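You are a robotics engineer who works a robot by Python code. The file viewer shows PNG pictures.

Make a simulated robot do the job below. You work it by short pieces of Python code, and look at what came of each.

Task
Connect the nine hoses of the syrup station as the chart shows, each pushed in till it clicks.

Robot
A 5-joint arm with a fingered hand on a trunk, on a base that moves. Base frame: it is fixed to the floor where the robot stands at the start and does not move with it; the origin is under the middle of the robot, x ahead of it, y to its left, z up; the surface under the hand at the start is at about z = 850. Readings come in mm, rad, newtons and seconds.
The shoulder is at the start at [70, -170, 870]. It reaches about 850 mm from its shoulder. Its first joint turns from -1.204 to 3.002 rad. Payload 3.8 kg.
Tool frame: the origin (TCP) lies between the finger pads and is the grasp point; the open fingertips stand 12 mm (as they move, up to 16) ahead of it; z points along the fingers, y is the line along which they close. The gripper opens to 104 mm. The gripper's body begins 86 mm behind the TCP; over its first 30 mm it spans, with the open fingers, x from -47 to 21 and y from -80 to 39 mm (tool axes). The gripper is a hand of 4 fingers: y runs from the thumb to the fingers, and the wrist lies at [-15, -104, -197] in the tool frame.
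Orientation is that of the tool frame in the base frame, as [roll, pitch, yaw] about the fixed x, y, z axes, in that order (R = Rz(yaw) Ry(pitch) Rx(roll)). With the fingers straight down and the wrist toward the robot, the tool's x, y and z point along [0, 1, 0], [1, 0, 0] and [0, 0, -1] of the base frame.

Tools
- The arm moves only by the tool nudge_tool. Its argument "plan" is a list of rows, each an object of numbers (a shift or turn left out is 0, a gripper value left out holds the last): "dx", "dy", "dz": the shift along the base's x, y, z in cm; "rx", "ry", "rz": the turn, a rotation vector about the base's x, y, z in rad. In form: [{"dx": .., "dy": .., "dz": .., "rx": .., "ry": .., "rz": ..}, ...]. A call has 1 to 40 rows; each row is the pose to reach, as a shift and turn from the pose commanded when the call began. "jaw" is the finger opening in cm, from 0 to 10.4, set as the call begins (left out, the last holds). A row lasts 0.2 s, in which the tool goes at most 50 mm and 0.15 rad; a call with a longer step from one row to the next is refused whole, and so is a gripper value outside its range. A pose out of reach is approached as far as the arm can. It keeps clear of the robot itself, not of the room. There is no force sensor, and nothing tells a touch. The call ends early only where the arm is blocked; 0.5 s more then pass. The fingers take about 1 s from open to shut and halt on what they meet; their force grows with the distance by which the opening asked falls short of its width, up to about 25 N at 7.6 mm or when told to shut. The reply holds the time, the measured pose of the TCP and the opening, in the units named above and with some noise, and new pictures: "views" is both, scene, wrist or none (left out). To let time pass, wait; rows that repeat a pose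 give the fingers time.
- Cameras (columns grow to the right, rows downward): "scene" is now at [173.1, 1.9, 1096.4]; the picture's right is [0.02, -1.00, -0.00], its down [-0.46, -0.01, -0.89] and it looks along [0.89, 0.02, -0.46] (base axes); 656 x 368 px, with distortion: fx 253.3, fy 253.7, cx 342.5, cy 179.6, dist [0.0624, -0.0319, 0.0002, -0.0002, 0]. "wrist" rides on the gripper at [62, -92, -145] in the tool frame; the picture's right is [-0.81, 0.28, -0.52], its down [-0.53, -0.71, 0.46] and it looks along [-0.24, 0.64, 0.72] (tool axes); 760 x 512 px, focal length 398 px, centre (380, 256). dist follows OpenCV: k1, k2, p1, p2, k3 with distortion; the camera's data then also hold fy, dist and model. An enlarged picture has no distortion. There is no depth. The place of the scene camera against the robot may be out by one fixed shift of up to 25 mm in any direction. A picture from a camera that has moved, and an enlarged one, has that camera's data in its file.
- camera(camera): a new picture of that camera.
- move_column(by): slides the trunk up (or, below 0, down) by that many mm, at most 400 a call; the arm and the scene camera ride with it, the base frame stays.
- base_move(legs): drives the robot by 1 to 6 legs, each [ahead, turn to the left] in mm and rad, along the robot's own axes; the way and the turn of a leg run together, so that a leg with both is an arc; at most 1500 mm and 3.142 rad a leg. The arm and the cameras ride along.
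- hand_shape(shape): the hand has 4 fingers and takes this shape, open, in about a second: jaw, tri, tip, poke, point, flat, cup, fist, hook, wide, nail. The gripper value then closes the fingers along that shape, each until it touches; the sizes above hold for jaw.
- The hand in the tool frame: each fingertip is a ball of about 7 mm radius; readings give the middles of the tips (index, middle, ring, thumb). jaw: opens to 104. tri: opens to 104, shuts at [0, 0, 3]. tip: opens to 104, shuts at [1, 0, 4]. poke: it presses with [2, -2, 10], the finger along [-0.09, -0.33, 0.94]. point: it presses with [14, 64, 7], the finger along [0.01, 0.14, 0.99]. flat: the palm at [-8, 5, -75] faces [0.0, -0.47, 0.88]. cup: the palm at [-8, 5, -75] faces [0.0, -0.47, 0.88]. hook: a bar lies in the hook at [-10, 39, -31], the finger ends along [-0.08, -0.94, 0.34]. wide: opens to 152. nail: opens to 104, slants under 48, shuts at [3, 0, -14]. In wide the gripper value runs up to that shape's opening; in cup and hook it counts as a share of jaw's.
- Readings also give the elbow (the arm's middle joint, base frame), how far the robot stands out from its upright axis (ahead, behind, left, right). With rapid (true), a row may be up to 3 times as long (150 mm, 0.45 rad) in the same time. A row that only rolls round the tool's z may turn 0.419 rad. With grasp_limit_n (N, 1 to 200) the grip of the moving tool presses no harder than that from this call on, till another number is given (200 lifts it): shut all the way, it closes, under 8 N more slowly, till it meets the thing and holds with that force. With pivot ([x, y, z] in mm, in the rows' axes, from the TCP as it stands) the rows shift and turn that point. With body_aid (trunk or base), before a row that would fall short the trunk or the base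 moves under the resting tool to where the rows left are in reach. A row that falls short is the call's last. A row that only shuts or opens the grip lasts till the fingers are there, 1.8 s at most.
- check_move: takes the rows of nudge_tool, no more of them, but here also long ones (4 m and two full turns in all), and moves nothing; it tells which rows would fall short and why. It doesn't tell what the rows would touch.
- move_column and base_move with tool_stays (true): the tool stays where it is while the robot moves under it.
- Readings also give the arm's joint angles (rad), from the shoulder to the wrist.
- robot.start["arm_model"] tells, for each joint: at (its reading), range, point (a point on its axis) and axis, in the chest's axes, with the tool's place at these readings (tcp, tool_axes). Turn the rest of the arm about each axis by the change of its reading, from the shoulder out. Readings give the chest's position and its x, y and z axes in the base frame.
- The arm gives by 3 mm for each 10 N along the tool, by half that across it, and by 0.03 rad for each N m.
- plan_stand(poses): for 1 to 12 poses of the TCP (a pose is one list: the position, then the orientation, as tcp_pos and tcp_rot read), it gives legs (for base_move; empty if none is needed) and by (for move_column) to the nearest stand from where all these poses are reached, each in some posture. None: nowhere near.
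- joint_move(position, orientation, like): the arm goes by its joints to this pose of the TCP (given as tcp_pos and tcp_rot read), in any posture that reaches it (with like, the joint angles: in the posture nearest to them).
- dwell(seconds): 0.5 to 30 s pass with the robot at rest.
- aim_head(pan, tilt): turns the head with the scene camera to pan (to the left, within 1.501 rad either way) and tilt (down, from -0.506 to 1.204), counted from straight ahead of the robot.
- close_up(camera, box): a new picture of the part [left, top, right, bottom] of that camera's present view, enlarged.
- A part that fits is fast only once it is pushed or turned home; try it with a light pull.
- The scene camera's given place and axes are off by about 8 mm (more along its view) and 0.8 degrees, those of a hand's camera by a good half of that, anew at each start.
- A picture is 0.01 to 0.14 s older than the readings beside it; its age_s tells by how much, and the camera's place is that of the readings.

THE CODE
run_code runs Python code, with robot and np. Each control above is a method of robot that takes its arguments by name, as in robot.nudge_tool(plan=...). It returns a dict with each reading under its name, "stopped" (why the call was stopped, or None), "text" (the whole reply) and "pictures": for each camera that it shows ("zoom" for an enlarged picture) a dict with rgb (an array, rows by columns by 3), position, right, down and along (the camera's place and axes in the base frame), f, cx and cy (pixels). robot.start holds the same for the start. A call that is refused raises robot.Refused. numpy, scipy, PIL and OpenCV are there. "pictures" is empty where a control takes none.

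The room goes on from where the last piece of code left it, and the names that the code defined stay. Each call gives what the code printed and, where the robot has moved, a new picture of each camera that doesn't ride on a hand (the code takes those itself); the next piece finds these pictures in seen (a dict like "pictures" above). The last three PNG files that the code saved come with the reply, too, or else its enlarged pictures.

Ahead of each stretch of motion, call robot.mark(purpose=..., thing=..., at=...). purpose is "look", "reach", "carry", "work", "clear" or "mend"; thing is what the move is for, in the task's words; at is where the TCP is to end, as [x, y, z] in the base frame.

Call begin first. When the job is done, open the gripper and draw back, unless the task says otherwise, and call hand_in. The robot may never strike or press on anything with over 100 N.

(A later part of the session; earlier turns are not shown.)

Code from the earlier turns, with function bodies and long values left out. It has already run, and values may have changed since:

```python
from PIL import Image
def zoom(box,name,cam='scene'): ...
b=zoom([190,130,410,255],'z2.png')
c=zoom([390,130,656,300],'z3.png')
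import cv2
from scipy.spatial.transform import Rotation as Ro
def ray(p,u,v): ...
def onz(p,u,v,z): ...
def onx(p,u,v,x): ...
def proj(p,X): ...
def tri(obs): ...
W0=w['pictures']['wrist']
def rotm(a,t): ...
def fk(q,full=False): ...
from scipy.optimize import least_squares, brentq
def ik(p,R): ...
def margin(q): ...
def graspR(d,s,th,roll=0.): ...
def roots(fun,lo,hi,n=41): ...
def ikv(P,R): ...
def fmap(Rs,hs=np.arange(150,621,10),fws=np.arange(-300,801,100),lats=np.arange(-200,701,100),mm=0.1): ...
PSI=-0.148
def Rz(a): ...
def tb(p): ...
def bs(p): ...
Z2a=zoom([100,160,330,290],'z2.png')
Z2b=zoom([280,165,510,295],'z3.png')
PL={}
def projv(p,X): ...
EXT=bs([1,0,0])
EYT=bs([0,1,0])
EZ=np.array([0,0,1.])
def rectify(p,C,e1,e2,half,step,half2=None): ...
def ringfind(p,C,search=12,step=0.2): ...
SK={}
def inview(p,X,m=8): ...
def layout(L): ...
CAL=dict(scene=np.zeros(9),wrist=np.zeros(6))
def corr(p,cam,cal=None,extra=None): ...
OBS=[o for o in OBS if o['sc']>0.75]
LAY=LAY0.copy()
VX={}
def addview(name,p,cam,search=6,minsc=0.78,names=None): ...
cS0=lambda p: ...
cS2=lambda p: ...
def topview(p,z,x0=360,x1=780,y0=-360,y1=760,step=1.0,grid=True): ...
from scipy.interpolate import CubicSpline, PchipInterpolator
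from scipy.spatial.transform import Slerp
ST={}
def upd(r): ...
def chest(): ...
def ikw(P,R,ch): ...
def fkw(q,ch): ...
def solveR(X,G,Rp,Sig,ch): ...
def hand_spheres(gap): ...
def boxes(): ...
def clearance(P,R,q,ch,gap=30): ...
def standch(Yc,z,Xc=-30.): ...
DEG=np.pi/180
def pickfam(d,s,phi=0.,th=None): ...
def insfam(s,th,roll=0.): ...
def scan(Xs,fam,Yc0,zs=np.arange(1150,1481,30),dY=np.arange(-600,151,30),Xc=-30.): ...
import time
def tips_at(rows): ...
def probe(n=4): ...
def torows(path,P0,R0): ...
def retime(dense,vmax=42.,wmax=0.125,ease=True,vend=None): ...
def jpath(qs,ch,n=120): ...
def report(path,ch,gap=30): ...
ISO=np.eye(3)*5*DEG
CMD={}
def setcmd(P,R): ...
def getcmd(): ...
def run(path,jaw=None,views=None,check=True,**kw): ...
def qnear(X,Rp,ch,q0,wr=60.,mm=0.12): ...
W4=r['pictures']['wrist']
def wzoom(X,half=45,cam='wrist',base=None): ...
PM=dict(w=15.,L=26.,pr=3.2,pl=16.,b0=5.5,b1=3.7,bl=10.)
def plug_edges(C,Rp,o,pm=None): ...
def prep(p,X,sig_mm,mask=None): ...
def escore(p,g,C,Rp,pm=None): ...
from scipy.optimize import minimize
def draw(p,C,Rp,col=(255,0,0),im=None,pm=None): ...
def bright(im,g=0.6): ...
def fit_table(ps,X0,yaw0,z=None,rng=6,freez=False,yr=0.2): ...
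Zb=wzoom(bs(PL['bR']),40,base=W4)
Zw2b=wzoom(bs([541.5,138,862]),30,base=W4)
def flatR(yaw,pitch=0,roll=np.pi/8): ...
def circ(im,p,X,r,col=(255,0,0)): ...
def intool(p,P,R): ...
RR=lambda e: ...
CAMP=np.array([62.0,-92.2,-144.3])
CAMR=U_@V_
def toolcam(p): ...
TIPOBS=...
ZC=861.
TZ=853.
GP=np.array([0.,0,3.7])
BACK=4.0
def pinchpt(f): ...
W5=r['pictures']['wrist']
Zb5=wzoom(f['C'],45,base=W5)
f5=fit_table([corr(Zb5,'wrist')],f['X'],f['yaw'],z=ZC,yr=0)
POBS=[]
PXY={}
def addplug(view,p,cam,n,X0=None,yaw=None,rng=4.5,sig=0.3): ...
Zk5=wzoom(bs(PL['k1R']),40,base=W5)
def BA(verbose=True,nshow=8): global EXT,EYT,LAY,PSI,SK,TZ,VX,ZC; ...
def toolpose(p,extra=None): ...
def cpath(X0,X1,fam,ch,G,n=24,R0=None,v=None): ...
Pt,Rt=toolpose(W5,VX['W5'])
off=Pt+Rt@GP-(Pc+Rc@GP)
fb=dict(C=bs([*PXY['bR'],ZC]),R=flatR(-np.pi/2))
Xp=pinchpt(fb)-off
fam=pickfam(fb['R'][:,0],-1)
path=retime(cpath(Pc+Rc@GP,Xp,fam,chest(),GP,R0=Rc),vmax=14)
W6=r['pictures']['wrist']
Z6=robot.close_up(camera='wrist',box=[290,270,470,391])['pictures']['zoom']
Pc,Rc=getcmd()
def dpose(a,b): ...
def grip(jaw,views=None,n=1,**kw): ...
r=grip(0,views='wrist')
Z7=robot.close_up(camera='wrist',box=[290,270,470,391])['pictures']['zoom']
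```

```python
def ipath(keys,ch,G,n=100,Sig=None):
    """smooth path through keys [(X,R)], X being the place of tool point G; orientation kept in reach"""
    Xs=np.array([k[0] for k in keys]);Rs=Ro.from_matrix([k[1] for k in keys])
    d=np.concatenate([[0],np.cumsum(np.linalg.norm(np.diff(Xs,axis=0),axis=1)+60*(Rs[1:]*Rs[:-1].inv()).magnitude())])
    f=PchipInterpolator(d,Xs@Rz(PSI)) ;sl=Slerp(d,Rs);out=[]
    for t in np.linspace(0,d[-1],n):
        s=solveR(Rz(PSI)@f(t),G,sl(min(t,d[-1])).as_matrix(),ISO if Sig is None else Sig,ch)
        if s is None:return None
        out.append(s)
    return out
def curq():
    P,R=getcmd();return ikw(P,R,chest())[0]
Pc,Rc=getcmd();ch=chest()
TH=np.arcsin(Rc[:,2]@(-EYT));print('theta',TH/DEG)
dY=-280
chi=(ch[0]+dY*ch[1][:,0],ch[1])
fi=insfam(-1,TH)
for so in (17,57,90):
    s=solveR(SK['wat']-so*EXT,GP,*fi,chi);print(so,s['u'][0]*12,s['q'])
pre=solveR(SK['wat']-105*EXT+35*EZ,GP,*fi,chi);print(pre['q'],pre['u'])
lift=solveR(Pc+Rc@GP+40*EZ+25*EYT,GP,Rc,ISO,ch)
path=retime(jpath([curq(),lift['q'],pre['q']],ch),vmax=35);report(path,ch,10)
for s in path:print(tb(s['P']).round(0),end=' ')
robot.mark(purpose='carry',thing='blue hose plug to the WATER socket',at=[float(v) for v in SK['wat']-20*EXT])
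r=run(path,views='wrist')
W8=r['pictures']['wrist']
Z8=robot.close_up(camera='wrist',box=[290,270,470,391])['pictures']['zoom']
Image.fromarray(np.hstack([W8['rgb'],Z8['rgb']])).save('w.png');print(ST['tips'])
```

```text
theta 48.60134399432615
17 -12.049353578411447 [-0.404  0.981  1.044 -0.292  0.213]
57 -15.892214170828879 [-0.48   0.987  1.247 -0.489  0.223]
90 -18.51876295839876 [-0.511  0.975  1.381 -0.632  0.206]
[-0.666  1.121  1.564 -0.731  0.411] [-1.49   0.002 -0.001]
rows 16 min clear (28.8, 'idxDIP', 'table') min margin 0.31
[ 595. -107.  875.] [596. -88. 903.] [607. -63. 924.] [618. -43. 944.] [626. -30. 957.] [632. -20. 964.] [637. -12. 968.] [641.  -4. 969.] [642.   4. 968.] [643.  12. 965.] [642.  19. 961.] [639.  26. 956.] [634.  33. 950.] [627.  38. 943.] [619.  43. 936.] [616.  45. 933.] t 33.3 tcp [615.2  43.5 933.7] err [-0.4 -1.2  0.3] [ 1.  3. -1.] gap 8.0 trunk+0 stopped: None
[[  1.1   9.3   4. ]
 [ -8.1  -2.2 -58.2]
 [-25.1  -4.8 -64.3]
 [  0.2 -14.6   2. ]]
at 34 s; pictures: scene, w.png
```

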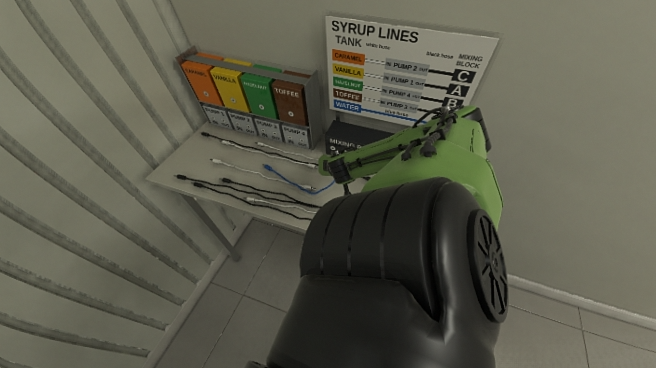

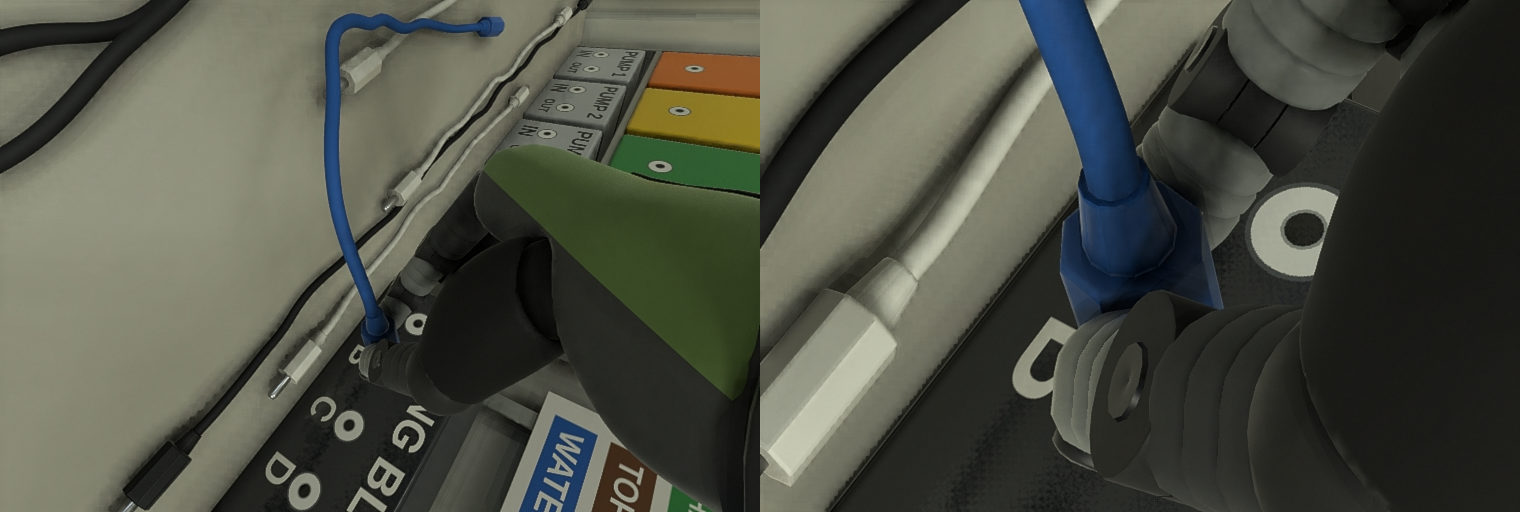

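```python
addview('W8',W8,'wrist',names=['car','van','haz','P1I','P1O','P2I','P2O','P3I','C','D'],minsc=0.75,search=8)
POBS=[o for o in POBS]
addplug('W8',wzoom(bs([*PXY['k1R'],ZC]),50,base=W8),'wrist','k1R')
BA(nshow=4)
z1=zoom([250,140,420,235],'z1.png')
```

```text
W8  car:0.90(-2.8,-4.0) van:0.91(-2.6,-3.4) haz:0.85(-2.6,-2.8) P1I:0.78(-2.6,-3.6) P1O:0.79(-2.8,-3.4) P2I:0.83(-2.8,-3.0) P2O:0.83(-2.8,-3.0) P3I:0.84(-2.6,-2.6) C:0.80(-1.8,-0.6) D:0.80(-1.8,-0.4)
W8 k1R [657.782 -58.416 859.034] -1.584 1.36
LAY [  -0.153  728.924  728.992  728.872  728.932  634.234  119.768   25.941  895.705 1015.771  116.946   45.932 -235.253  895.762] psi -0.1528 cost 36.5 ZC 858.80 +- 1.05
cal {'scene': array([ 2.435,  6.474,  3.037, -2.279, -0.109,  0.026,  3.694,  1.013, -8.967]), 'wrist': array([-8.01 , -4.34 ,  0.4  , -1.184, -2.434,  0.757])}
 sd [1.972 1.485 1.737 0.739 0.69  0.994]
tip [-0.562 -0.829]
tip [-0.205  0.78 ]
S4 n 2 rms mm 0.15 [-0.1   -2.141 -1.921  0.233 -0.349  0.214]
W2 n 12 rms mm 0.12 [-0.114  0.018  1.119 -0.265  0.181  0.291]
W5 n 4 rms mm 0.21 [-0.569  0.701  0.161  0.109 -0.094  0.285]
W8 n 11 rms mm 0.28 [ 2.714 -1.712 -1.194 -0.369  0.364  0.393]
at 34 s; pictures: z1.png
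```

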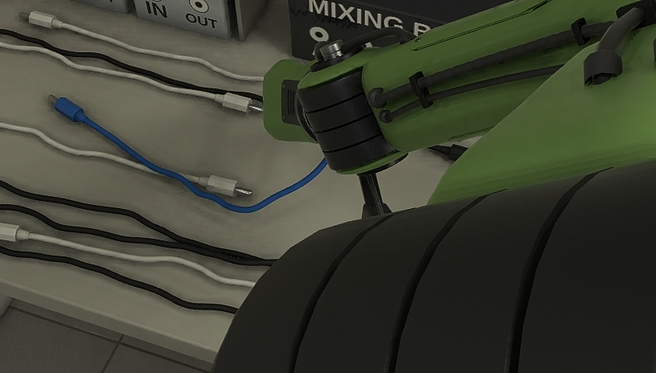

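```python
PM['ch']=1.0
def plug_edges(C,Rp,o,pm=None):
    m=pm or PM;e,s,u=Rp.T;rr=m['w']/2/np.cos(np.pi/8);segs=[]
    an=np.pi/8+np.arange(8)*np.pi/4;V=rr*(np.outer(np.cos(an),s)+np.outer(np.sin(an),u))
    F=C+e*m['L']/2;B=C-e*m['L']/2;B1=B+e*m['ch']
    N=np.outer(np.cos(an+np.pi/8),s)+np.outer(np.sin(an+np.pi/8),u)
    vis=((o-C)@N.T-m['w']/2)>0
    w=o-C;cs=w@e/np.linalg.norm(w);w=w-e*(w@e);w/=np.linalg.norm(w);t=np.cross(e,w);ct=cs/np.sqrt(1-cs*cs)
    fv=(o-F)@e>0;bv=cs<-0.15
    for i in range(8):
        j=(i+1)%8
        if vis[i] or vis[i-1]:segs.append((B1+V[i],F+V[i],1.0 if vis[i]!=vis[i-1] else 0.5))
        if vis[i] or (fv and (abs(N[i]@t)>0.45 or ct<0.1)):segs.append((F+V[i],F+V[j],1.))
        if vis[i] or (bv and abs(N[i]@t)>0.62):segs.append((B1+V[i],B1+V[j],0.5 if (vis[i] and cs<0.2) else 1.))
    hid=max(0,-ct*6.5);hb=max(0,ct*4)
    Tc=F+e*(m['pl']-m['pr'])
    for sg in(1,-1):
        if hid<m['pl']-m['pr']:segs.append((F+e*hid+sg*t*m['pr'],Tc+sg*t*m['pr'],1.5))
        if hb<m['bl']:segs.append((B-e*hb+sg*t*(m['b0']+(m['b1']-m['b0'])*hb/m['bl']),B-e*m['bl']+sg*t*m['b1'],1. if bv else 0.7))
    if hid<m['pl']+1:
        vd=(o-Tc)/np.linalg.norm(o-Tc);e2=e-vd*(e@vd);e2/=np.linalg.norm(e2)
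        A=[Tc+m['pr']*(np.cos(a)*t+np.sin(a)*e2) for a in np.linspace(0,np.pi,6)]
        segs+=[(A[i],A[i+1],1.5) for i in range(5)]
    if bv:
        for c_,r_ in ((B,m['b0']),(B-e*m['bl'],m['b1'])):
            A=[c_+r_*(np.cos(a)*t+np.sin(a)*w) for a in np.linspace(0,np.pi,7)]
            segs+=[(A[i],A[i+1],1.3) for i in range(6)]
    return segs
THUMB=np.array([(295,400),(298,350),(333,312),(383,302),(398,290),(440,302),(543,304),(556,200),(616,108),(760,-5),(1500,-5),(1500,900),(330,900),(292,440)])/4.2222+[290,270]
def handmask(p,tips=None,grow=1.0):
    tips=ST['tips'] if tips is None else tips
    b=toolcam(dict(f=397.6,cx=380.,cy=256.))
    poly=THUMB+(projv(b,tips[3])-projv(b,np.array([0.2,-14.6,2.])))*np.clip((440-THUMB[:,:1])/60,0,1)
    uv=(poly-[380,256])/397.6*p['f']+[p['cx'],p['cy']]
    m=np.ones(p['rgb'].shape[:2],np.uint8);cv2.fillPoly(m,[uv.astype(np.int32)],0)
    k=int(grow*p['f']/170)*2+1
    return cv2.erode(m,np.ones((k,k),np.uint8)).astype(np.float32)
def handR(s,th,yaw,roll):
    e=np.array([s*np.cos(th),0,np.sin(th)]);up=np.array([s*np.sin(th),0,-np.cos(th)])
    R=np.array([e,np.cross(up,e),up]).T
    return R@Rz(yaw)@rotm(np.array([1.,0,0]),roll)
def tcam(p):return corr(toolcam(p),'wrist')
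# model sizes from the picture before closing
p6=tcam(Z6);m6=handmask(Z6,np.array([[0,22.5,3.4]]*3+[[-0.7,-23,3.6]]))
def f(x):
    R=handR(-1,TH+x[3]/30,x[4]/30,np.pi/8+x[5]/10);pm=dict(PM);pm.update(ch=x[6],b0=x[7],b1=x[8],bl=x[9],L=x[10])
    R0=handR(-1,TH,0,0)
    return GP+R0@x[:3],R,pm
x=np.array([4,0,0,0,0,0,1.,5,3.7,9.1,26.1])
for sg in (0.6,0.25):
    g=prep(p6,GP,sg,m6)
    s=minimize(lambda x:-escore(p6,g,*f(x))+0.01*((x[0]-4)/3)**2+0.02*(x[3]**2+x[4]**2)+0.02*(x[10]-26.1)**2,x,method='Powell',bounds=[(v-2.5,v+2.5) for v in x]);x=s.x;print(x,s.fun)
C,Rp,pm=f(x)
Image.fromarray(draw(p6,C,Rp,pm=pm,im=bright(Z6['rgb']))).save('z1.png')
```

```text
[ 2.236  0.552  0.259  0.085  0.571  0.     1.327  4.667  3.674  9.188 26.042] -1.2072862461595184
[ 2.796  0.352  0.298  0.085  0.198  0.087  0.627  5.016  3.629 10.105 25.826] -1.3748309214476464
at 34 s; pictures: z1.png
```

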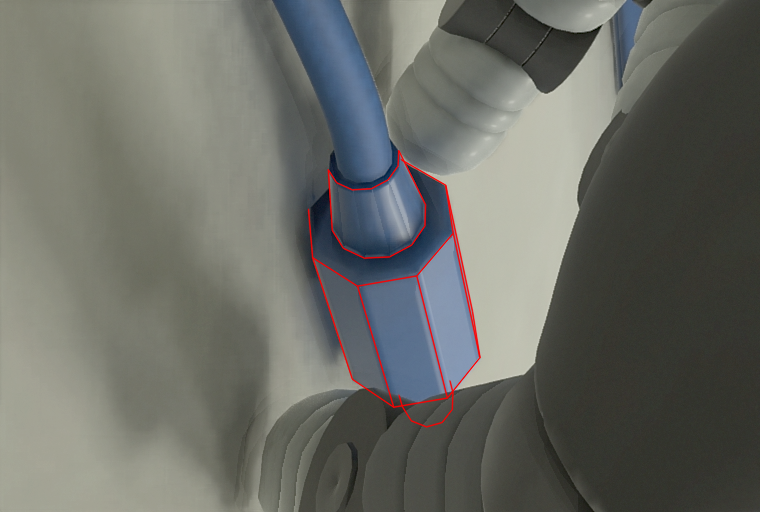

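```python
PM.update(ch=0.65,b0=5.0,b1=3.63,bl=10.05,L=25.9)
def fit_hand(Z,s,th,prior=None,along=None,sig=(1.5,1.2,1.5),verbose=True,rolls=(0,)):
    p=tcam(Z);m=handmask(Z);R0=handR(s,th,0,0)
    mid=(ST['tips'][0]+ST['tips'][3])/2
    def f(x):return GP+R0@x[:3],handR(s,th+x[3]/15,x[4]/15,np.pi/8+x[5]/8)
    pr=np.zeros(6);pr[0]=BACK if along is None else along;pr[1]=(R0.T@(mid-GP))[1]
    if prior is not None:pr=prior.copy()
    def cost(x,g):return -escore(p,g,*f(x))+0.004*(((x[:3]-pr[:3])/np.array(sig))**2).sum()+0.001*((x[3:5]-pr[3:5])**2).sum()
    vd=R0.T@(GP-p['position']);vd/=np.linalg.norm(vd);e1=np.cross(vd,[0,0,1.]);e1/=np.linalg.norm(e1);e2=np.cross(vd,e1)
    g=prep(p,GP,0.7,m)
    cand=sorted([(cost(x,g),k,x) for k,x in enumerate(pr+np.concatenate([i*e1+j*e2,[0,0,0]])+np.array([0,0,0,0,0,ro]) for i in np.arange(-3,3.1,1) for j in np.arange(-3,3.1,1) for ro in rolls)])[:3]
    def nm(x,g,st):
        r=minimize(cost,x,args=(g,),method='Nelder-Mead',options=dict(initial_simplex=np.vstack([x,x+np.eye(6)*st]),xatol=0.02,fatol=1e-4,maxfev=700));return r.fun,r.x
    rs=[nm(c[2],g,0.7) for c in cand];g=prep(p,GP,0.25,m)
    sc,x=min([nm(r[1],g,0.3) for r in rs],key=lambda t:t[0]);sc,x=nm(x,g,0.3)
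    C,Rp=f(x);H=dict(x=x,C=C,R=Rp,e=Rp[:,0],F=C+Rp[:,0]*PM['L']/2,sc=-sc,s=s,th=th)
    H['tip']=H['F']+H['e']*PM['pl'];H['im']=draw(p,C,Rp,im=bright(Z['rgb']))
    if verbose:print('in hand: along,side,up',x[:3].round(2),'pitch,yaw,roll deg',(np.array([-x[3]/15,x[4]/15,x[5]/8])/DEG).round(1),'score %.2f'%-sc,'tip',H['tip'].round(1))
    return H
t0=time.time()
H7=fit_hand(Z7,-1,TH,along=2.8);H8=fit_hand(Z8,-1,TH,along=2.8);print(time.time()-t0)
Image.fromarray(np.hstack([H7['im'],H8['im']])).save('z1.png')
```

```text
in hand: along,side,up [ 2.12 -1.06 -0.06] pitch,yaw,roll deg [-1.6  3.6  0.8] score 0.82 tip [-19.9   0.8  27.5]
in hand: along,side,up [ 1.24 -0.61 -1.19] pitch,yaw,roll deg [-3.9  5.2 -0.4] score 0.77 tip [-17.5   2.   28.3]
3.6885063648223877
at 34 s; pictures: z1.png
```

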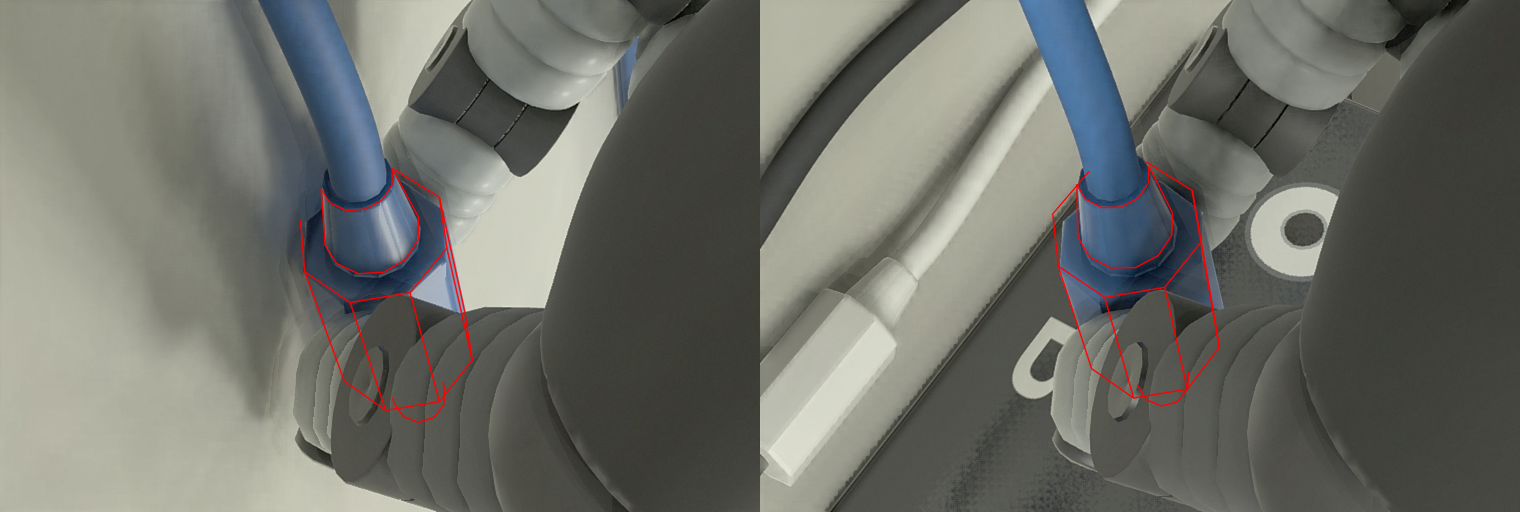

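```python
def escore(p,g,C,Rp,pm=None):
    segs=plug_edges(C,Rp,p['position'],pm)
    A=np.array([s[0] for s in segs]);B=np.array([s[1] for s in segs]);w=np.array([s[2] for s in segs])
    l3=np.linalg.norm(B-A,axis=1);w=w*np.minimum(l3,6+0.4*l3)
    ts=(np.arange(10)+0.5)/10
    uv=projv(p,A[:,None]+(B-A)[:,None]*ts[None,:,None]);d=uv[:,-1]-uv[:,0];ln=np.linalg.norm(d,axis=1)+1e-9
    n=np.stack([d[:,1],-d[:,0]],1)/ln[:,None]
    G=cv2.remap(g[0],uv[...,0].astype(np.float32),uv[...,1].astype(np.float32),cv2.INTER_LINEAR),cv2.remap(g[1],uv[...,0].astype(np.float32),uv[...,1].astype(np.float32),cv2.INTER_LINEAR)
    gn=np.sqrt(((G[0]*n[:,None,:1]+G[1]*n[:,None,1:])**2).mean(-1))
    gt=np.sqrt(((G[0]*n[:,None,1:]-G[1]*n[:,None,:1])**2).mean(-1))
    v=np.log1p(gn/0.015)-0.8*np.log1p(gt/0.015)
    return (v.mean(1)*w).sum()/w.sum()
def prep(p,X,sig_mm,mask=None):
    dep=(X-p['position'])@p['along'];sg=max(sig_mm*p['f']/dep,0.8)
    im=np.log(p['rgb'].astype(np.float32)+12)
    im=cv2.GaussianBlur(im,(0,0),sg)
    g=[cv2.Sobel(im,cv2.CV_32F,1,0,ksize=1)*np.float32(0.5*sg),cv2.Sobel(im,cv2.CV_32F,0,1,ksize=1)*np.float32(0.5*sg)]
    if mask is not None:g=[x*mask[...,None] for x in g]
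    return g
def fit_hand(Z,s,th,prior=None,along=None,sig=(1.5,1.2,1.5),verbose=True,rolls=(0,),rng=3):
    p=tcam(Z);m=handmask(Z);R0=handR(s,th,0,0)
    mid=(ST['tips'][0]+ST['tips'][3])/2
    def f(x):return GP+R0@x[:3],handR(s,th+x[3]/15,x[4]/15,np.pi/8+x[5]/8)
    pr=np.zeros(6);pr[0]=BACK if along is None else along;pr[1]=(R0.T@(mid-GP))[1]
    if prior is not None:pr=prior.copy()
    def cost(x,g):return -escore(p,g,*f(x))+0.003*(((x[:3]-pr[:3])/np.array(sig))**2).sum()+0.002*((x[3:5]-pr[3:5])**2).sum()
    vd=R0.T@(GP-p['position']);vd/=np.linalg.norm(vd);e1=np.cross(vd,[0,0,1.]);e1/=np.linalg.norm(e1);e2=np.cross(vd,e1)
    g=prep(p,GP,0.35,m)
    cand=sorted([(cost(x,g),k,x) for k,x in enumerate(pr+np.concatenate([i*e1+j*e2,[0,0,0]])+np.array([0,0,0,0,0,ro]) for i in np.arange(-rng,rng+.1,0.6) for j in np.arange(-rng,rng+.1,0.6) for ro in rolls)])[:5]
    def nm(x,g,st):
        r=minimize(cost,x,args=(g,),method='Nelder-Mead',options=dict(initial_simplex=np.vstack([x,x+np.eye(6)*st]),xatol=0.02,fatol=1e-4,maxfev=600));return r.fun,r.x
    rs=[nm(c[2],g,0.5) for c in cand];g=prep(p,GP,0.18,m)
    sc,x=min([nm(r[1],g,0.3) for r in rs],key=lambda t:t[0]);sc,x=nm(x,g,0.3)
    C,Rp=f(x);H=dict(x=x,C=C,R=Rp,e=Rp[:,0],F=C+Rp[:,0]*PM['L']/2,sc=-sc,s=s,th=th)
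    H['tip']=H['F']+H['e']*PM['pl'];H['im']=draw(p,C,Rp,im=bright(Z['rgb']))
    if verbose:print('in hand: along,side,up',x[:3].round(2),'pitch,yaw,roll deg',(np.array([x[3]/15,x[4]/15,x[5]/8])/DEG).round(1),'score %.2f'%-sc,'tip',H['tip'].round(1))
    return H
Z8b=robot.close_up(camera='wrist',box=[316,290,443,375])['pictures']['zoom']
t0=time.time()
H7=fit_hand(Z7,-1,TH,along=2.8);H8=fit_hand(Z8b,-1,TH,along=2.8);print(time.time()-t0)
Image.fromarray(np.hstack([bright(Z8b['rgb']),H8['im']])).save('z1.png')
```

```text
in hand: along,side,up [ 2.93 -1.98  0.3 ] pitch,yaw,roll deg [0.2 0.6 5.1] score 0.93 tip [-21.2  -1.7  27.5]
in hand: along,side,up [ 2.68 -2.08  0.02] pitch,yaw,roll deg [0.2 0.6 6.1] score 0.84 tip [-20.9  -1.8  27.5]
4.287447690963745
at 34 s; pictures: z1.png
```

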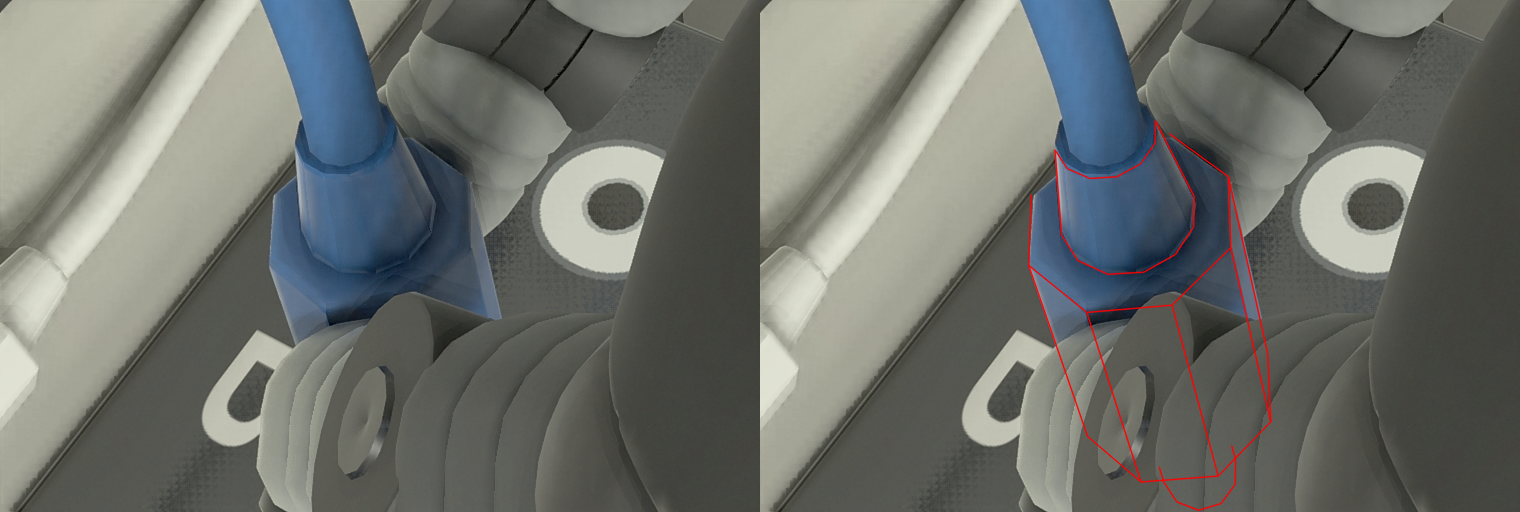

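```python
def basestate():
    X,Y,_=tb([*(ST['xyh'][:2]+ST['CP'][:2])/2,0]);h=(np.arctan2(ST['CR'][1,0],ST['CR'][0,0])+ST['xyh'][2])/2-PSI-np.pi/2
    return X,Y,h
XC=-30.
def resync():
    ch=chest();P=ch[0]+ch[1]@CMD['p'];R=ch[1]@CMD['R'];CMD['w']=(P,R)
def drive(dY):
    X,Y,h=basestate()
    # end heading that steers gently back to the line
    ht=np.clip((X-XC)*np.sign(dY)/1500,-0.015,0.015) if abs(X-XC)>8 else 0.
    turn=float(ht-h) if abs(ht-h)>0.008 and abs(dY)>80 else 0.
    r=robot.base_move(legs=[[float(dY),turn]]);upd(r);resync()
    print('t %.1f'%ST['t'],'base',np.round(basestate(),3),'tcp',tb(ST['P']).round(1),'tcp-cmd',dpose((ST['P'],ST['R']),getcmd()),'gap',ST['gap'],r['stopped']);return r
def column(dz):
    r=robot.move_column(by=float(dz));upd(r);resync()
    print('t %.1f'%ST['t'],'chest z',ST['CP'][2],'tcp',tb(ST['P']).round(1),'tcp-cmd',dpose((ST['P'],ST['R']),getcmd()),r['stopped']);return r
def wpic():return robot.camera(camera='wrist')['pictures']['wrist']
def hzoom():return robot.close_up(camera='wrist',box=[316,290,443,375])['pictures']['zoom']
r=drive(-280)
W9=wpic();Z9=hzoom()
H9=fit_hand(Z9,-1,TH,prior=H8['x'],rng=1.2)
Zs=wzoom(SK['wat'],40,base=W9)
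addview('W9',Zs,'wrist',names=['wat'],search=8,minsc=0.6);addview('W9',W9,'wrist',names=['A','B','C','D','E','P4O','tof'],search=8)
print(dpose(probe(),getcmd()))
Image.fromarray(np.hstack([W9['rgb'],Zs['rgb']])).save('w.png')
```

```text
t 35.7 base [ -20.49  -515.522   -0.01 ] tcp [ 623.7 -250.1  933. ] tcp-cmd (array([-1.2,  0.3,  1.6]), array([ 2.,  1., -3.])) gap 9.1 None
in hand: along,side,up [ 1.69 -2.41 -2.91] pitch,yaw,roll deg [ 2.   0.1 16.5] score 0.65 tip [-17.3  -2.4  29.3]
W9 
W9  A:0.85(-2.8,0.2) P4O:0.82(-3.6,0.2) tof:0.82(-3.2,-0.2)
(array([-1.5, -2.1,  2.6]), array([-14.,   8.,  18.]))
at 36 s; pictures: scene, w.png
```

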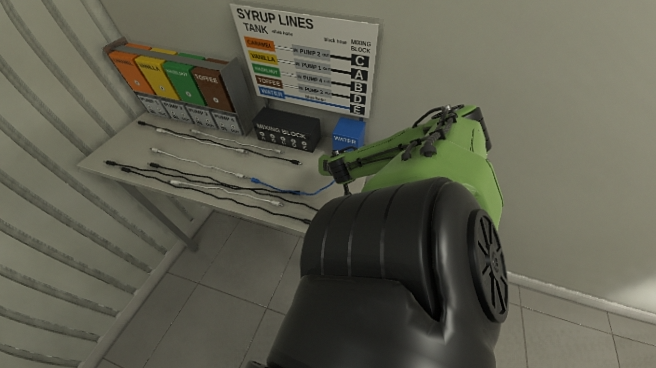

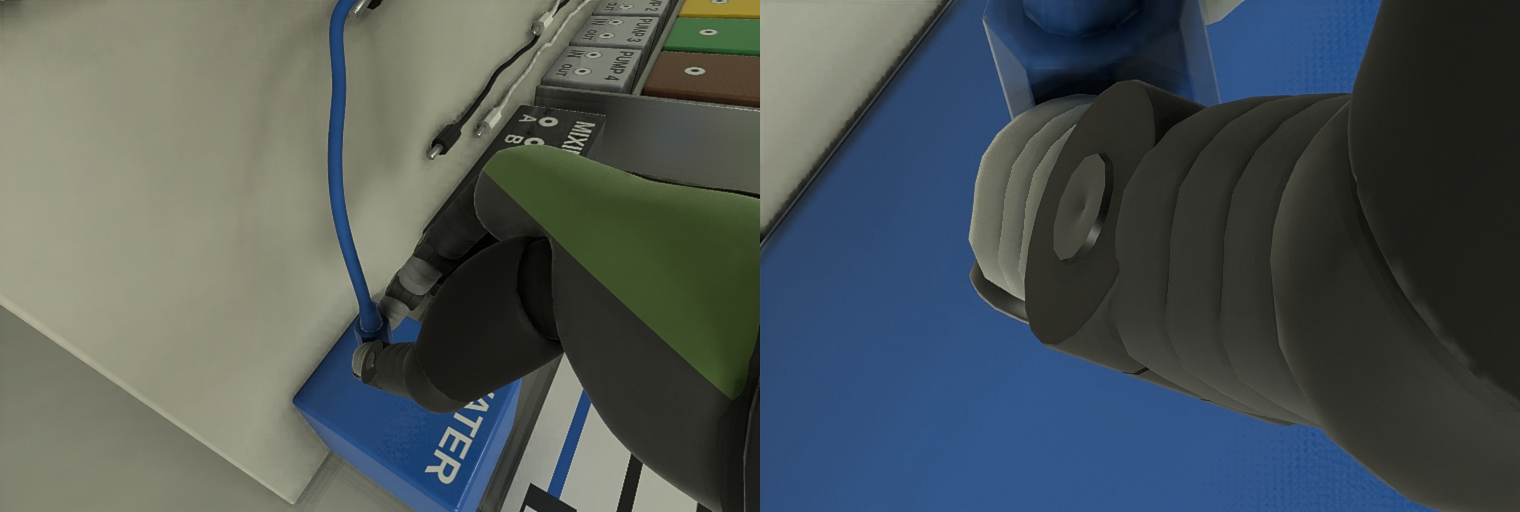

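```python
print(ST['tips'])
H9=fit_hand(Z9,-1,TH,prior=H8['x']+np.array([0,0,-2,0,0,1]),rng=3,rolls=(-1,0,1,2))
Image.fromarray(np.hstack([bright(Z9['rgb']),H9['im']])).save('z1.png')
z=zoom([230,150,370,229],'z2.png')
```

```text
[[  1.7  10.1   4.5]
 [ -8.1  -1.4 -60.6]
 [-25.5  -4.5 -65.9]
 [  3.1 -13.6   3.8]]
in hand: along,side,up [ 1.61 -2.08 -3.07] pitch,yaw,roll deg [ 2.6  1.3 14. ] score 0.66 tip [-16.9  -1.4  29.5]
at 36 s; pictures: z1.png, z2.png
```

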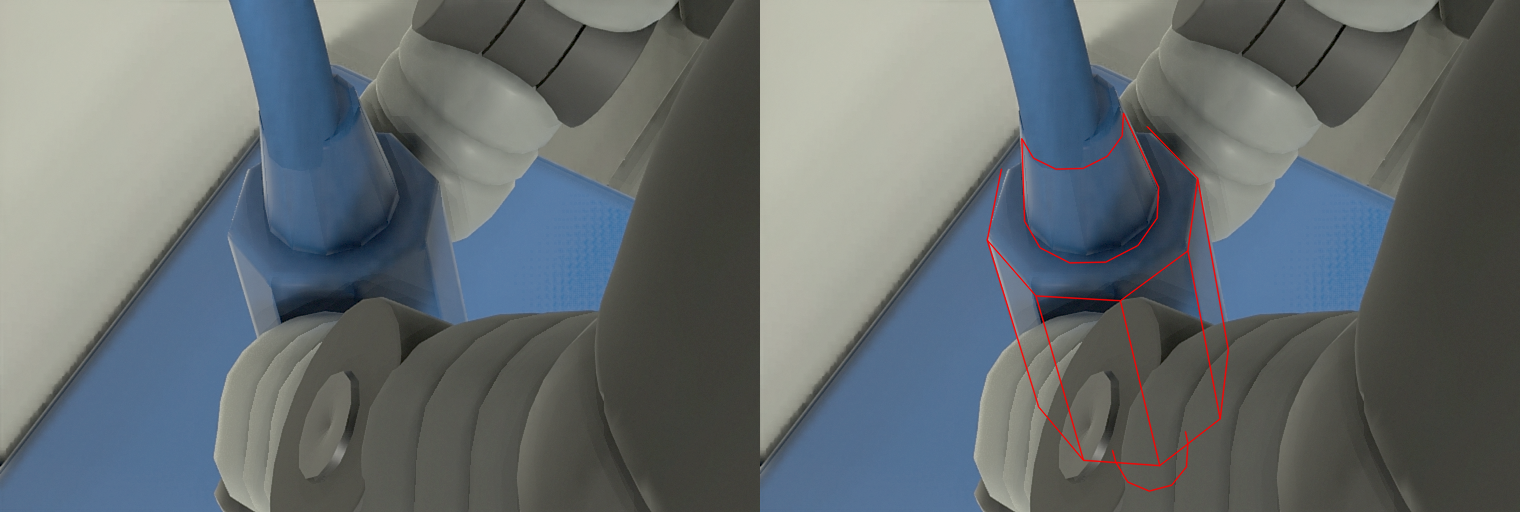

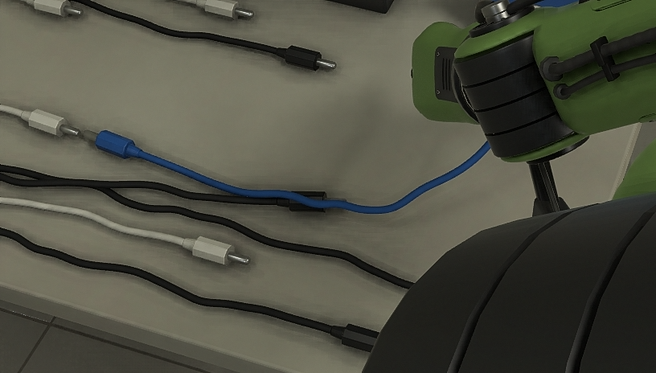

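```python
def insfamH(H,roll=0.):
    """tool orientation that points the held plug into the wall"""
    R=graspR(EXT,H['s'],H['th'],roll);e=R@H['e'];ax=np.cross(e,EXT)
    R=Ro.from_rotvec(ax/np.linalg.norm(ax)*np.arcsin(np.linalg.norm(ax))).as_matrix()@R if np.linalg.norm(ax)>1e-9 else R
    return R,np.array([EXT*12*DEG,EYT*0.02*DEG,EZ*0.02*DEG]).T
def pix_in_wrist(s,X):return projv(tcam(dict(f=397.6,cx=380.,cy=256.)),s['R'].T@(X-s['P']))
def softH(H,k=0.6):
    G=dict(H);e0=handR(H['s'],H['th'],0,0)[:,0];e=e0+(H['e']-e0)*k;G['e']=e/np.linalg.norm(e);G['F']=H['C']+G['e']*PM['L']/2;G['tip']=G['F']+G['e']*PM['pl'];return G
H=softH(H9);ch=chest();fi=insfamH(H)
for D,l in ((75,0),(75,6),(60,8),(40,15),(0,0),(-16,0)):
    s=solveR(SK['wat']-D*EXT+l*EYT,H['tip'],*fi,ch);print(D,l,pix_in_wrist(s,SK['wat']),s['u'][0]*12,s['q'],clearance(s['P'],s['R'],s['q'],ch,10))
Pc,Rc=getcmd()
path=retime(cpath(Pc+Rc@H['tip'],SK['wat']-70*EXT+6*EYT,fi,ch,H['tip'],R0=Rc),vmax=20);report(path,ch,10)
r=run(path,views='wrist')
W10=r['pictures']['wrist'];Z10=hzoom()
H10=fit_hand(Z10,-1,TH,prior=H9['x'],rng=2.4);print(ST['tips'][[0,3]])
Zs=wzoom(SK['wat'],40,base=W10)
Image.fromarray(np.hstack([H10['im'],Zs['rgb']])).save('w.png')
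```

```text
75 0 [397.329 423.156] -21.329563894714315 [-0.44   0.924  1.432 -0.749  0.075] (45.4, 'idxDIP', 'table')
75 6 [391.936 431.051] -20.93483616923791 [-0.419  0.915  1.422 -0.747  0.06 ] (45.6, 'idxDIP', 'table')
60 8 [387.677 425.309] -19.30863092246982 [-0.409  0.927  1.367 -0.681  0.08 ] (46.4, 'idxDIP', 'table')
40 15 [377.515 423.615] -16.854723556269107 [-0.373  0.931  1.278 -0.588  0.086] (47.5, 'idxDIP', 'table')
0 0 [382.924 368.777] -14.195603360360796 [-0.372  0.962  1.125 -0.407  0.135] (26.2, 'ringKn', 'water')
-16 0 [378.79  353.173] -12.405841557137597 [-0.338  0.96   1.038 -0.322  0.132] (10.2, 'ringKn', 'water')
rows 4 min clear (45.9, 'idxDIP', 'table') min margin 0.53
t 37.3 tcp [ 623.  -226.4  902.3] err [-2.5 -1.1  2.2] [ 7.  4. -3.] gap 9.0 trunk+0 stopped: None
in hand: along,side,up [ 3.52 -2.06 -2.43] pitch,yaw,roll deg [-0.9 -0.4 13.4] score 0.84 tip [-20.   -2.3  29.4]
[[  1.7  10.1   4.5]
 [  0.8 -15.    2.3]]
at 38 s; pictures: scene, w.png
```

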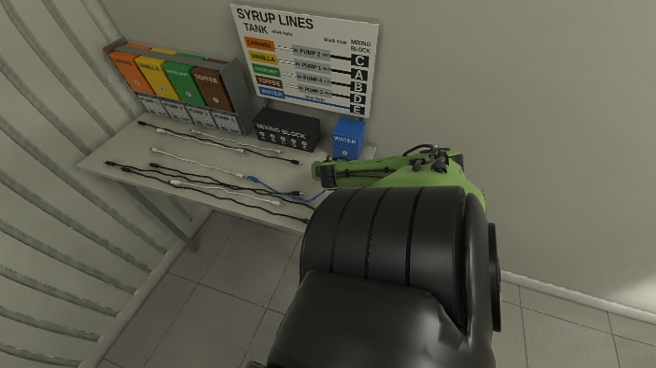

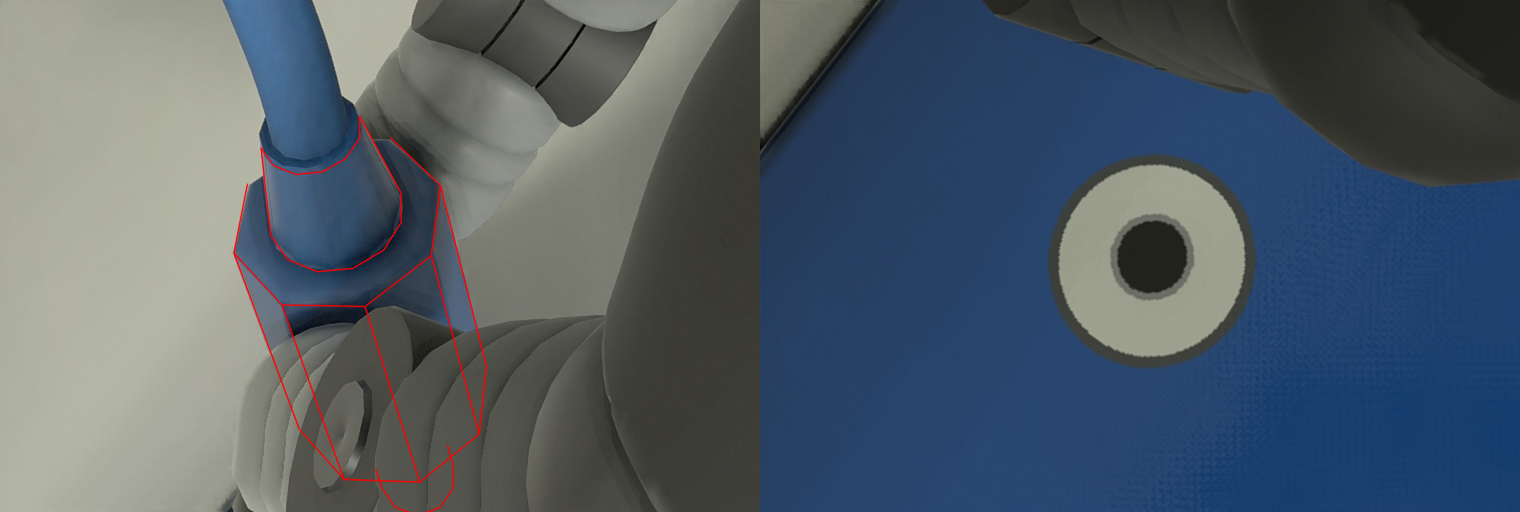

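```python
def resync(k=0.5):
    p,R=fk(ST['q']);CMD['p']=CMD['p']+(p-CMD['p'])*k
    CMD['R']=Ro.from_rotvec(k*Ro.from_matrix(R@CMD['R'].T).as_rotvec()).as_matrix()@CMD['R']
    ch=chest();CMD['w']=(ch[0]+ch[1]@CMD['p'],ch[1]@CMD['R'])
def refine(view,p):
    """pose correction of one wrist view from its rings and the other readings"""
    ob=[o for o in OBS if o['view']==view]
    Pt,Rt=toolpose(p);Pf,Rf=fkw(ST['q'],chest())
    pri=[]
    for P,R in ((Pt,Rt),(ST['P'],ST['R']),(Pf,Rf)):
        pri.append(np.concatenate([Ro.from_matrix(R@Rt.T).as_rotvec()*1e3,P+R@CAMP-p['position']]))
    pri=np.average(pri,0,weights=[2,1,0.5])
    def res(e):
        r=[(e[:3]-pri[:3])/2.,(e[3:]-pri[3:])/0.9]
        for o in ob:
            c=corr(o['p'],'wrist',extra=e);dep=(SK[o['n']]-c['position'])@c['along']
            r.append((projv(c,SK[o['n']])-o['uv'])/np.hypot(0.25,0.15*c['f']/dep))
        return np.concatenate(r)
    s=least_squares(res,pri,loss='soft_l1',f_scale=2.);VX[view]=s.x
    print(view,'rings',len(ob),'extra',s.x.round(1),'cost %.1f'%s.cost);return s.x
addview('W10',Zs,'wrist',names=['wat'],search=8,minsc=0.6);addview('W10',W10,'wrist',names=['A','B','P4O','P4I','tof','haz'],search=8)
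BA(nshow=3)
e=VX['W10'].copy();e2=refine('W10',W10)
def offs(p,e,G):
    Pt,Rt=toolpose(p,e);Pc,Rc=getcmd();return Pt+Rt@G-(Pc+Rc@G),Rt@Rc.T
H10=fit_hand(Z10,-1,TH,prior=H10['x'],rng=1.2)
H=softH(H10)
for ee in (e,e2):
    o,dR=offs(W10,ee,H['tip']);print(tb(o),Ro.from_matrix(dR).as_rotvec()*1e3)
```

```text
W10  wat:0.79(0.4,1.2)
W10  A:0.80(0.6,0.6) P4O:0.84(0.2,0.4) P4I:0.83(0.0,0.4) tof:0.82(0.6,0.4)
LAY [  -0.153  729.157  729.171  729.081  729.164  634.324  119.741   25.935  895.939 1015.996  117.159   45.918 -234.939  896.007] psi -0.1531 cost 38.4 ZC 858.98 +- 0.99
cal {'scene': array([ 2.765,  6.82 ,  3.183, -2.269,  0.029,  0.153,  3.962,  1.142, -8.838]), 'wrist': array([-7.81 , -3.936,  0.953, -1.207, -2.531,  0.901])}
 sd [1.647 1.222 1.394 0.725 0.657 0.951]
tip [-0.602 -0.681]
tip [-0.225  0.962]
W8 n 11 rms mm 0.28 [ 1.965 -2.187 -1.57  -0.185  0.312  0.594]
W9 n 3 rms mm 0.15 [ 0.302  0.325  0.951 -0.138  0.557  0.172]
W10 n 5 rms mm 0.10 [ 0.814  0.575 -0.501 -0.02  -0.454 -0.638]
W10 rings 5 extra [ 1.   0.8 -0.   0.3 -0.6 -0.7] cost 0.7
in hand: along,side,up [ 3.86 -1.86 -2.46] pitch,yaw,roll deg [-1.3 -1.2 14. ] score 0.85 tip [-20.3  -2.5  29.5]
[-3.165 -2.501  1.527] [ 5.842  2.55  -3.606]
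[-2.911 -2.47   1.458] [ 6.071  2.774 -3.132]
at 38 s; pictures: none, as the robot has not moved
```

```python
def anchor_to(p,e):
    Pt,Rt=toolpose(p,e);setcmd(Pt,Rt)
anchor_to(W10,(e+e2)/2)
ch=chest();fi=insfamH(H);Pc,Rc=getcmd()
path=retime(cpath(Pc+Rc@H['tip'],SK['wat']-3*EXT,fi,ch,H['tip'],R0=Rc),vmax=20);report(path,ch,10)
r=run(path,views='wrist')
W11=r['pictures']['wrist'];Z11=hzoom()
H11=fit_hand(Z11,-1,TH,prior=H10['x'],rng=1.2);print(ST['tips'][[0,3]])
addview('W11',W11,'wrist',names=['A','B','C','D','E','P4O','P4I','tof','haz'],search=6)
e=refine('W11',W11);Pt,Rt=toolpose(W11,e);print('tip rel socket',tb(Pt+Rt@softH(H11)['tip']-SK['wat']))
Image.fromarray(np.hstack([W11['rgb'],H11['im']])).save('w.png')
```

```text
rows 5 min clear (30.2, 'ringKn', 'water') min margin 0.71
t 39.0 tcp [ 693.6 -234.   900.5] err [ 3.  -1.7 -0.1] [-1. -2. -1.] gap 9.0 trunk+0 stopped: None
in hand: along,side,up [ 2.67 -2.57 -2.36] pitch,yaw,roll deg [-1.  -1.8 14.1] score 0.70 tip [-19.5  -3.5  28.6]
[[  1.7  10.1   4.5]
 [  0.3 -13.7   2.9]]
W11  A:0.84(0.6,0.2) B:0.79(0.6,0.4) C:0.80(0.6,0.4) P4O:0.80(1.0,0.4) tof:0.84(1.6,0.2)
W11 rings 5 extra [ 0.4  1.3 -0.5 -0.3 -0.7 -0.1] cost 0.6
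tip rel socket [-2.509 -1.106  0.171]
at 39 s; pictures: scene, w.png
```

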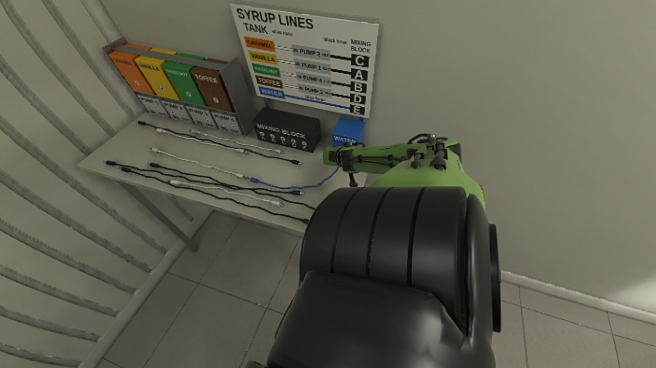

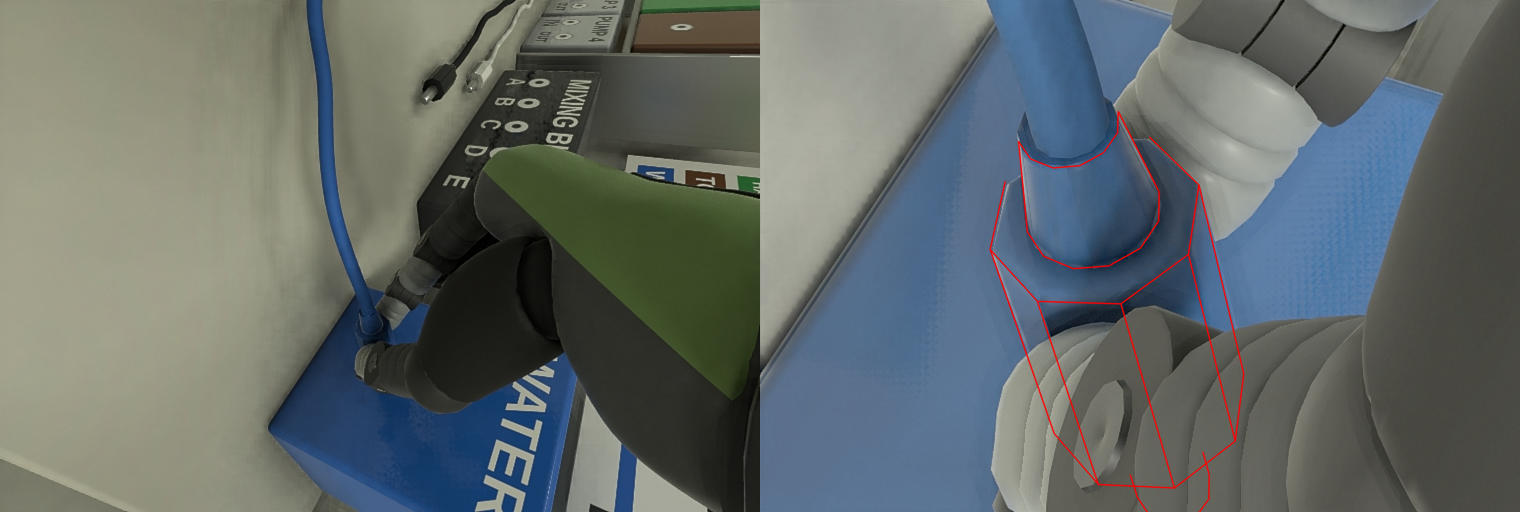

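```python
def state(name,sock,Hprev,names=None,rng=1.2,show=True):
    W=wpic();Z=hzoom();Hn=fit_hand(Z,Hprev['s'],Hprev['th'],prior=Hprev['x'],rng=rng)
    addview(name,W,'wrist',names=names,search=5)
    e=refine(name,W);Pt,Rt=toolpose(W,e);G=softH(Hn)
    rel=tb(Pt+Rt@G['tip']-SK[sock]);Pc,Rc=getcmd()
    print('tip rel socket',rel.round(1),'face',tb(Pt+Rt@G['F']-SK[sock]).round(1),'axis',tb(Rt@Hn['e']).round(3),'tool-cmd',tb(Pt-Pc).round(1),'tips',ST['tips'][[0,3]].tolist())
    if show:Image.fromarray(np.hstack([W['rgb'],Hn['im']])).save('w.png')
    return dict(W=W,Z=Z,H=Hn,e=e,rel=rel,P=Pt,R=Rt)
def shift(dX,H,v=5.,**kw):
    """straight shift (table axes) of the held plug, keeping its direction"""
    Pc,Rc=getcmd();X0=Pc+Rc@H['tip']
    fam=(Rc,np.array([EXT*12*DEG,EYT*0.02*DEG,EZ*0.02*DEG]).T)
    keys=np.atleast_2d(np.array(dX,float));dense=[];Xa=X0
    for k in keys:
        dense+=cpath(Xa,X0+bs(k),fam,chest(),H['tip'],n=8);Xa=X0+bs(k)
    return run(retime(dense,vmax=v,ease=False),**kw)
robot.mark(purpose='work',thing='blue hose plug into the WATER socket',at=[float(v) for v in SK['wat']-19*EXT])
r=shift([[1.5,0.8,-0.2],[8,0.8,-0.2]],H,v=4)
s12=state('W12','wat',H11,names=['A','B','C','P4O','tof'])
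```

```text
t 40.1 tcp [ 696.2 -229.2  901.4] err [-2.4  2.3  1. ] [3. 2. 4.] gap 9.1 trunk+0 stopped: None
in hand: along,side,up [ 2.17 -1.74 -3.05] pitch,yaw,roll deg [-2.5 -6.7 17. ] score 0.64 tip [-19.1  -5.1  28.1]
W12  A:0.84(-0.8,-0.2) B:0.80(-0.6,-0.2) C:0.81(-0.6,-0.4) tof:0.86(-1.2,-0.4)
W12 rings 4 extra [-0.1  0.   0.5  0.1  0.3  0.3] cost 0.3
tip rel socket [1.  0.1 0.1] face [-14.9   0.9  -0.2] axis [ 0.994 -0.095  0.046] tool-cmd [-2.2  0.7  0.3] tips [[1.8, 10.1, 3.9], [3.5, -13.2, 2.4]]
at 40 s; pictures: scene, w.png
```

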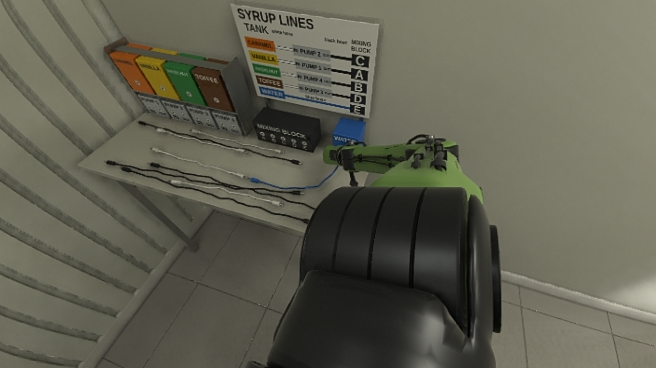

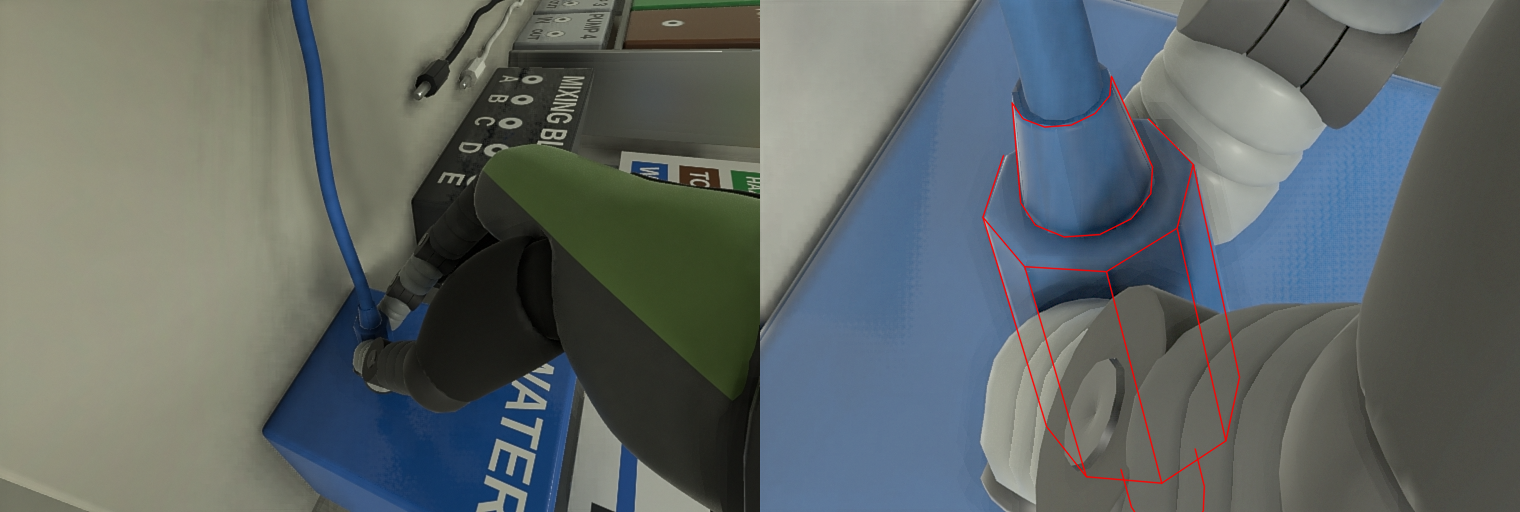

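```python
Zq=robot.close_up(camera='wrist',box=[316,320,443,405])['pictures']['zoom']
pc=corr(Zq,'wrist',extra=s12['e'])
def ringdraw(im,p,C,rs=(3.7,10,11),col=(0,255,0)):
    an=np.linspace(0,2*np.pi,60)
    for r_ in rs:cv2.polylines(im,[(projv(p,C+r_*(np.outer(np.cos(an),EYT)+np.outer(np.sin(an),EZ)))*16).astype(np.int32)],True,col,1,cv2.LINE_AA,4)
    return im
im=ringdraw(bright(Zq['rgb']),pc,SK['wat']);im=draw(tcam(Zq),s12['H']['C'],s12['H']['R'],im=im)
im2=ringdraw(bright(Zs['rgb']),corr(Zs,'wrist',extra=VX['W10']),SK['wat'])
Image.fromarray(np.hstack([im,im2])).save('z1.png')
```

```text
at 40 s; pictures: z1.png
```

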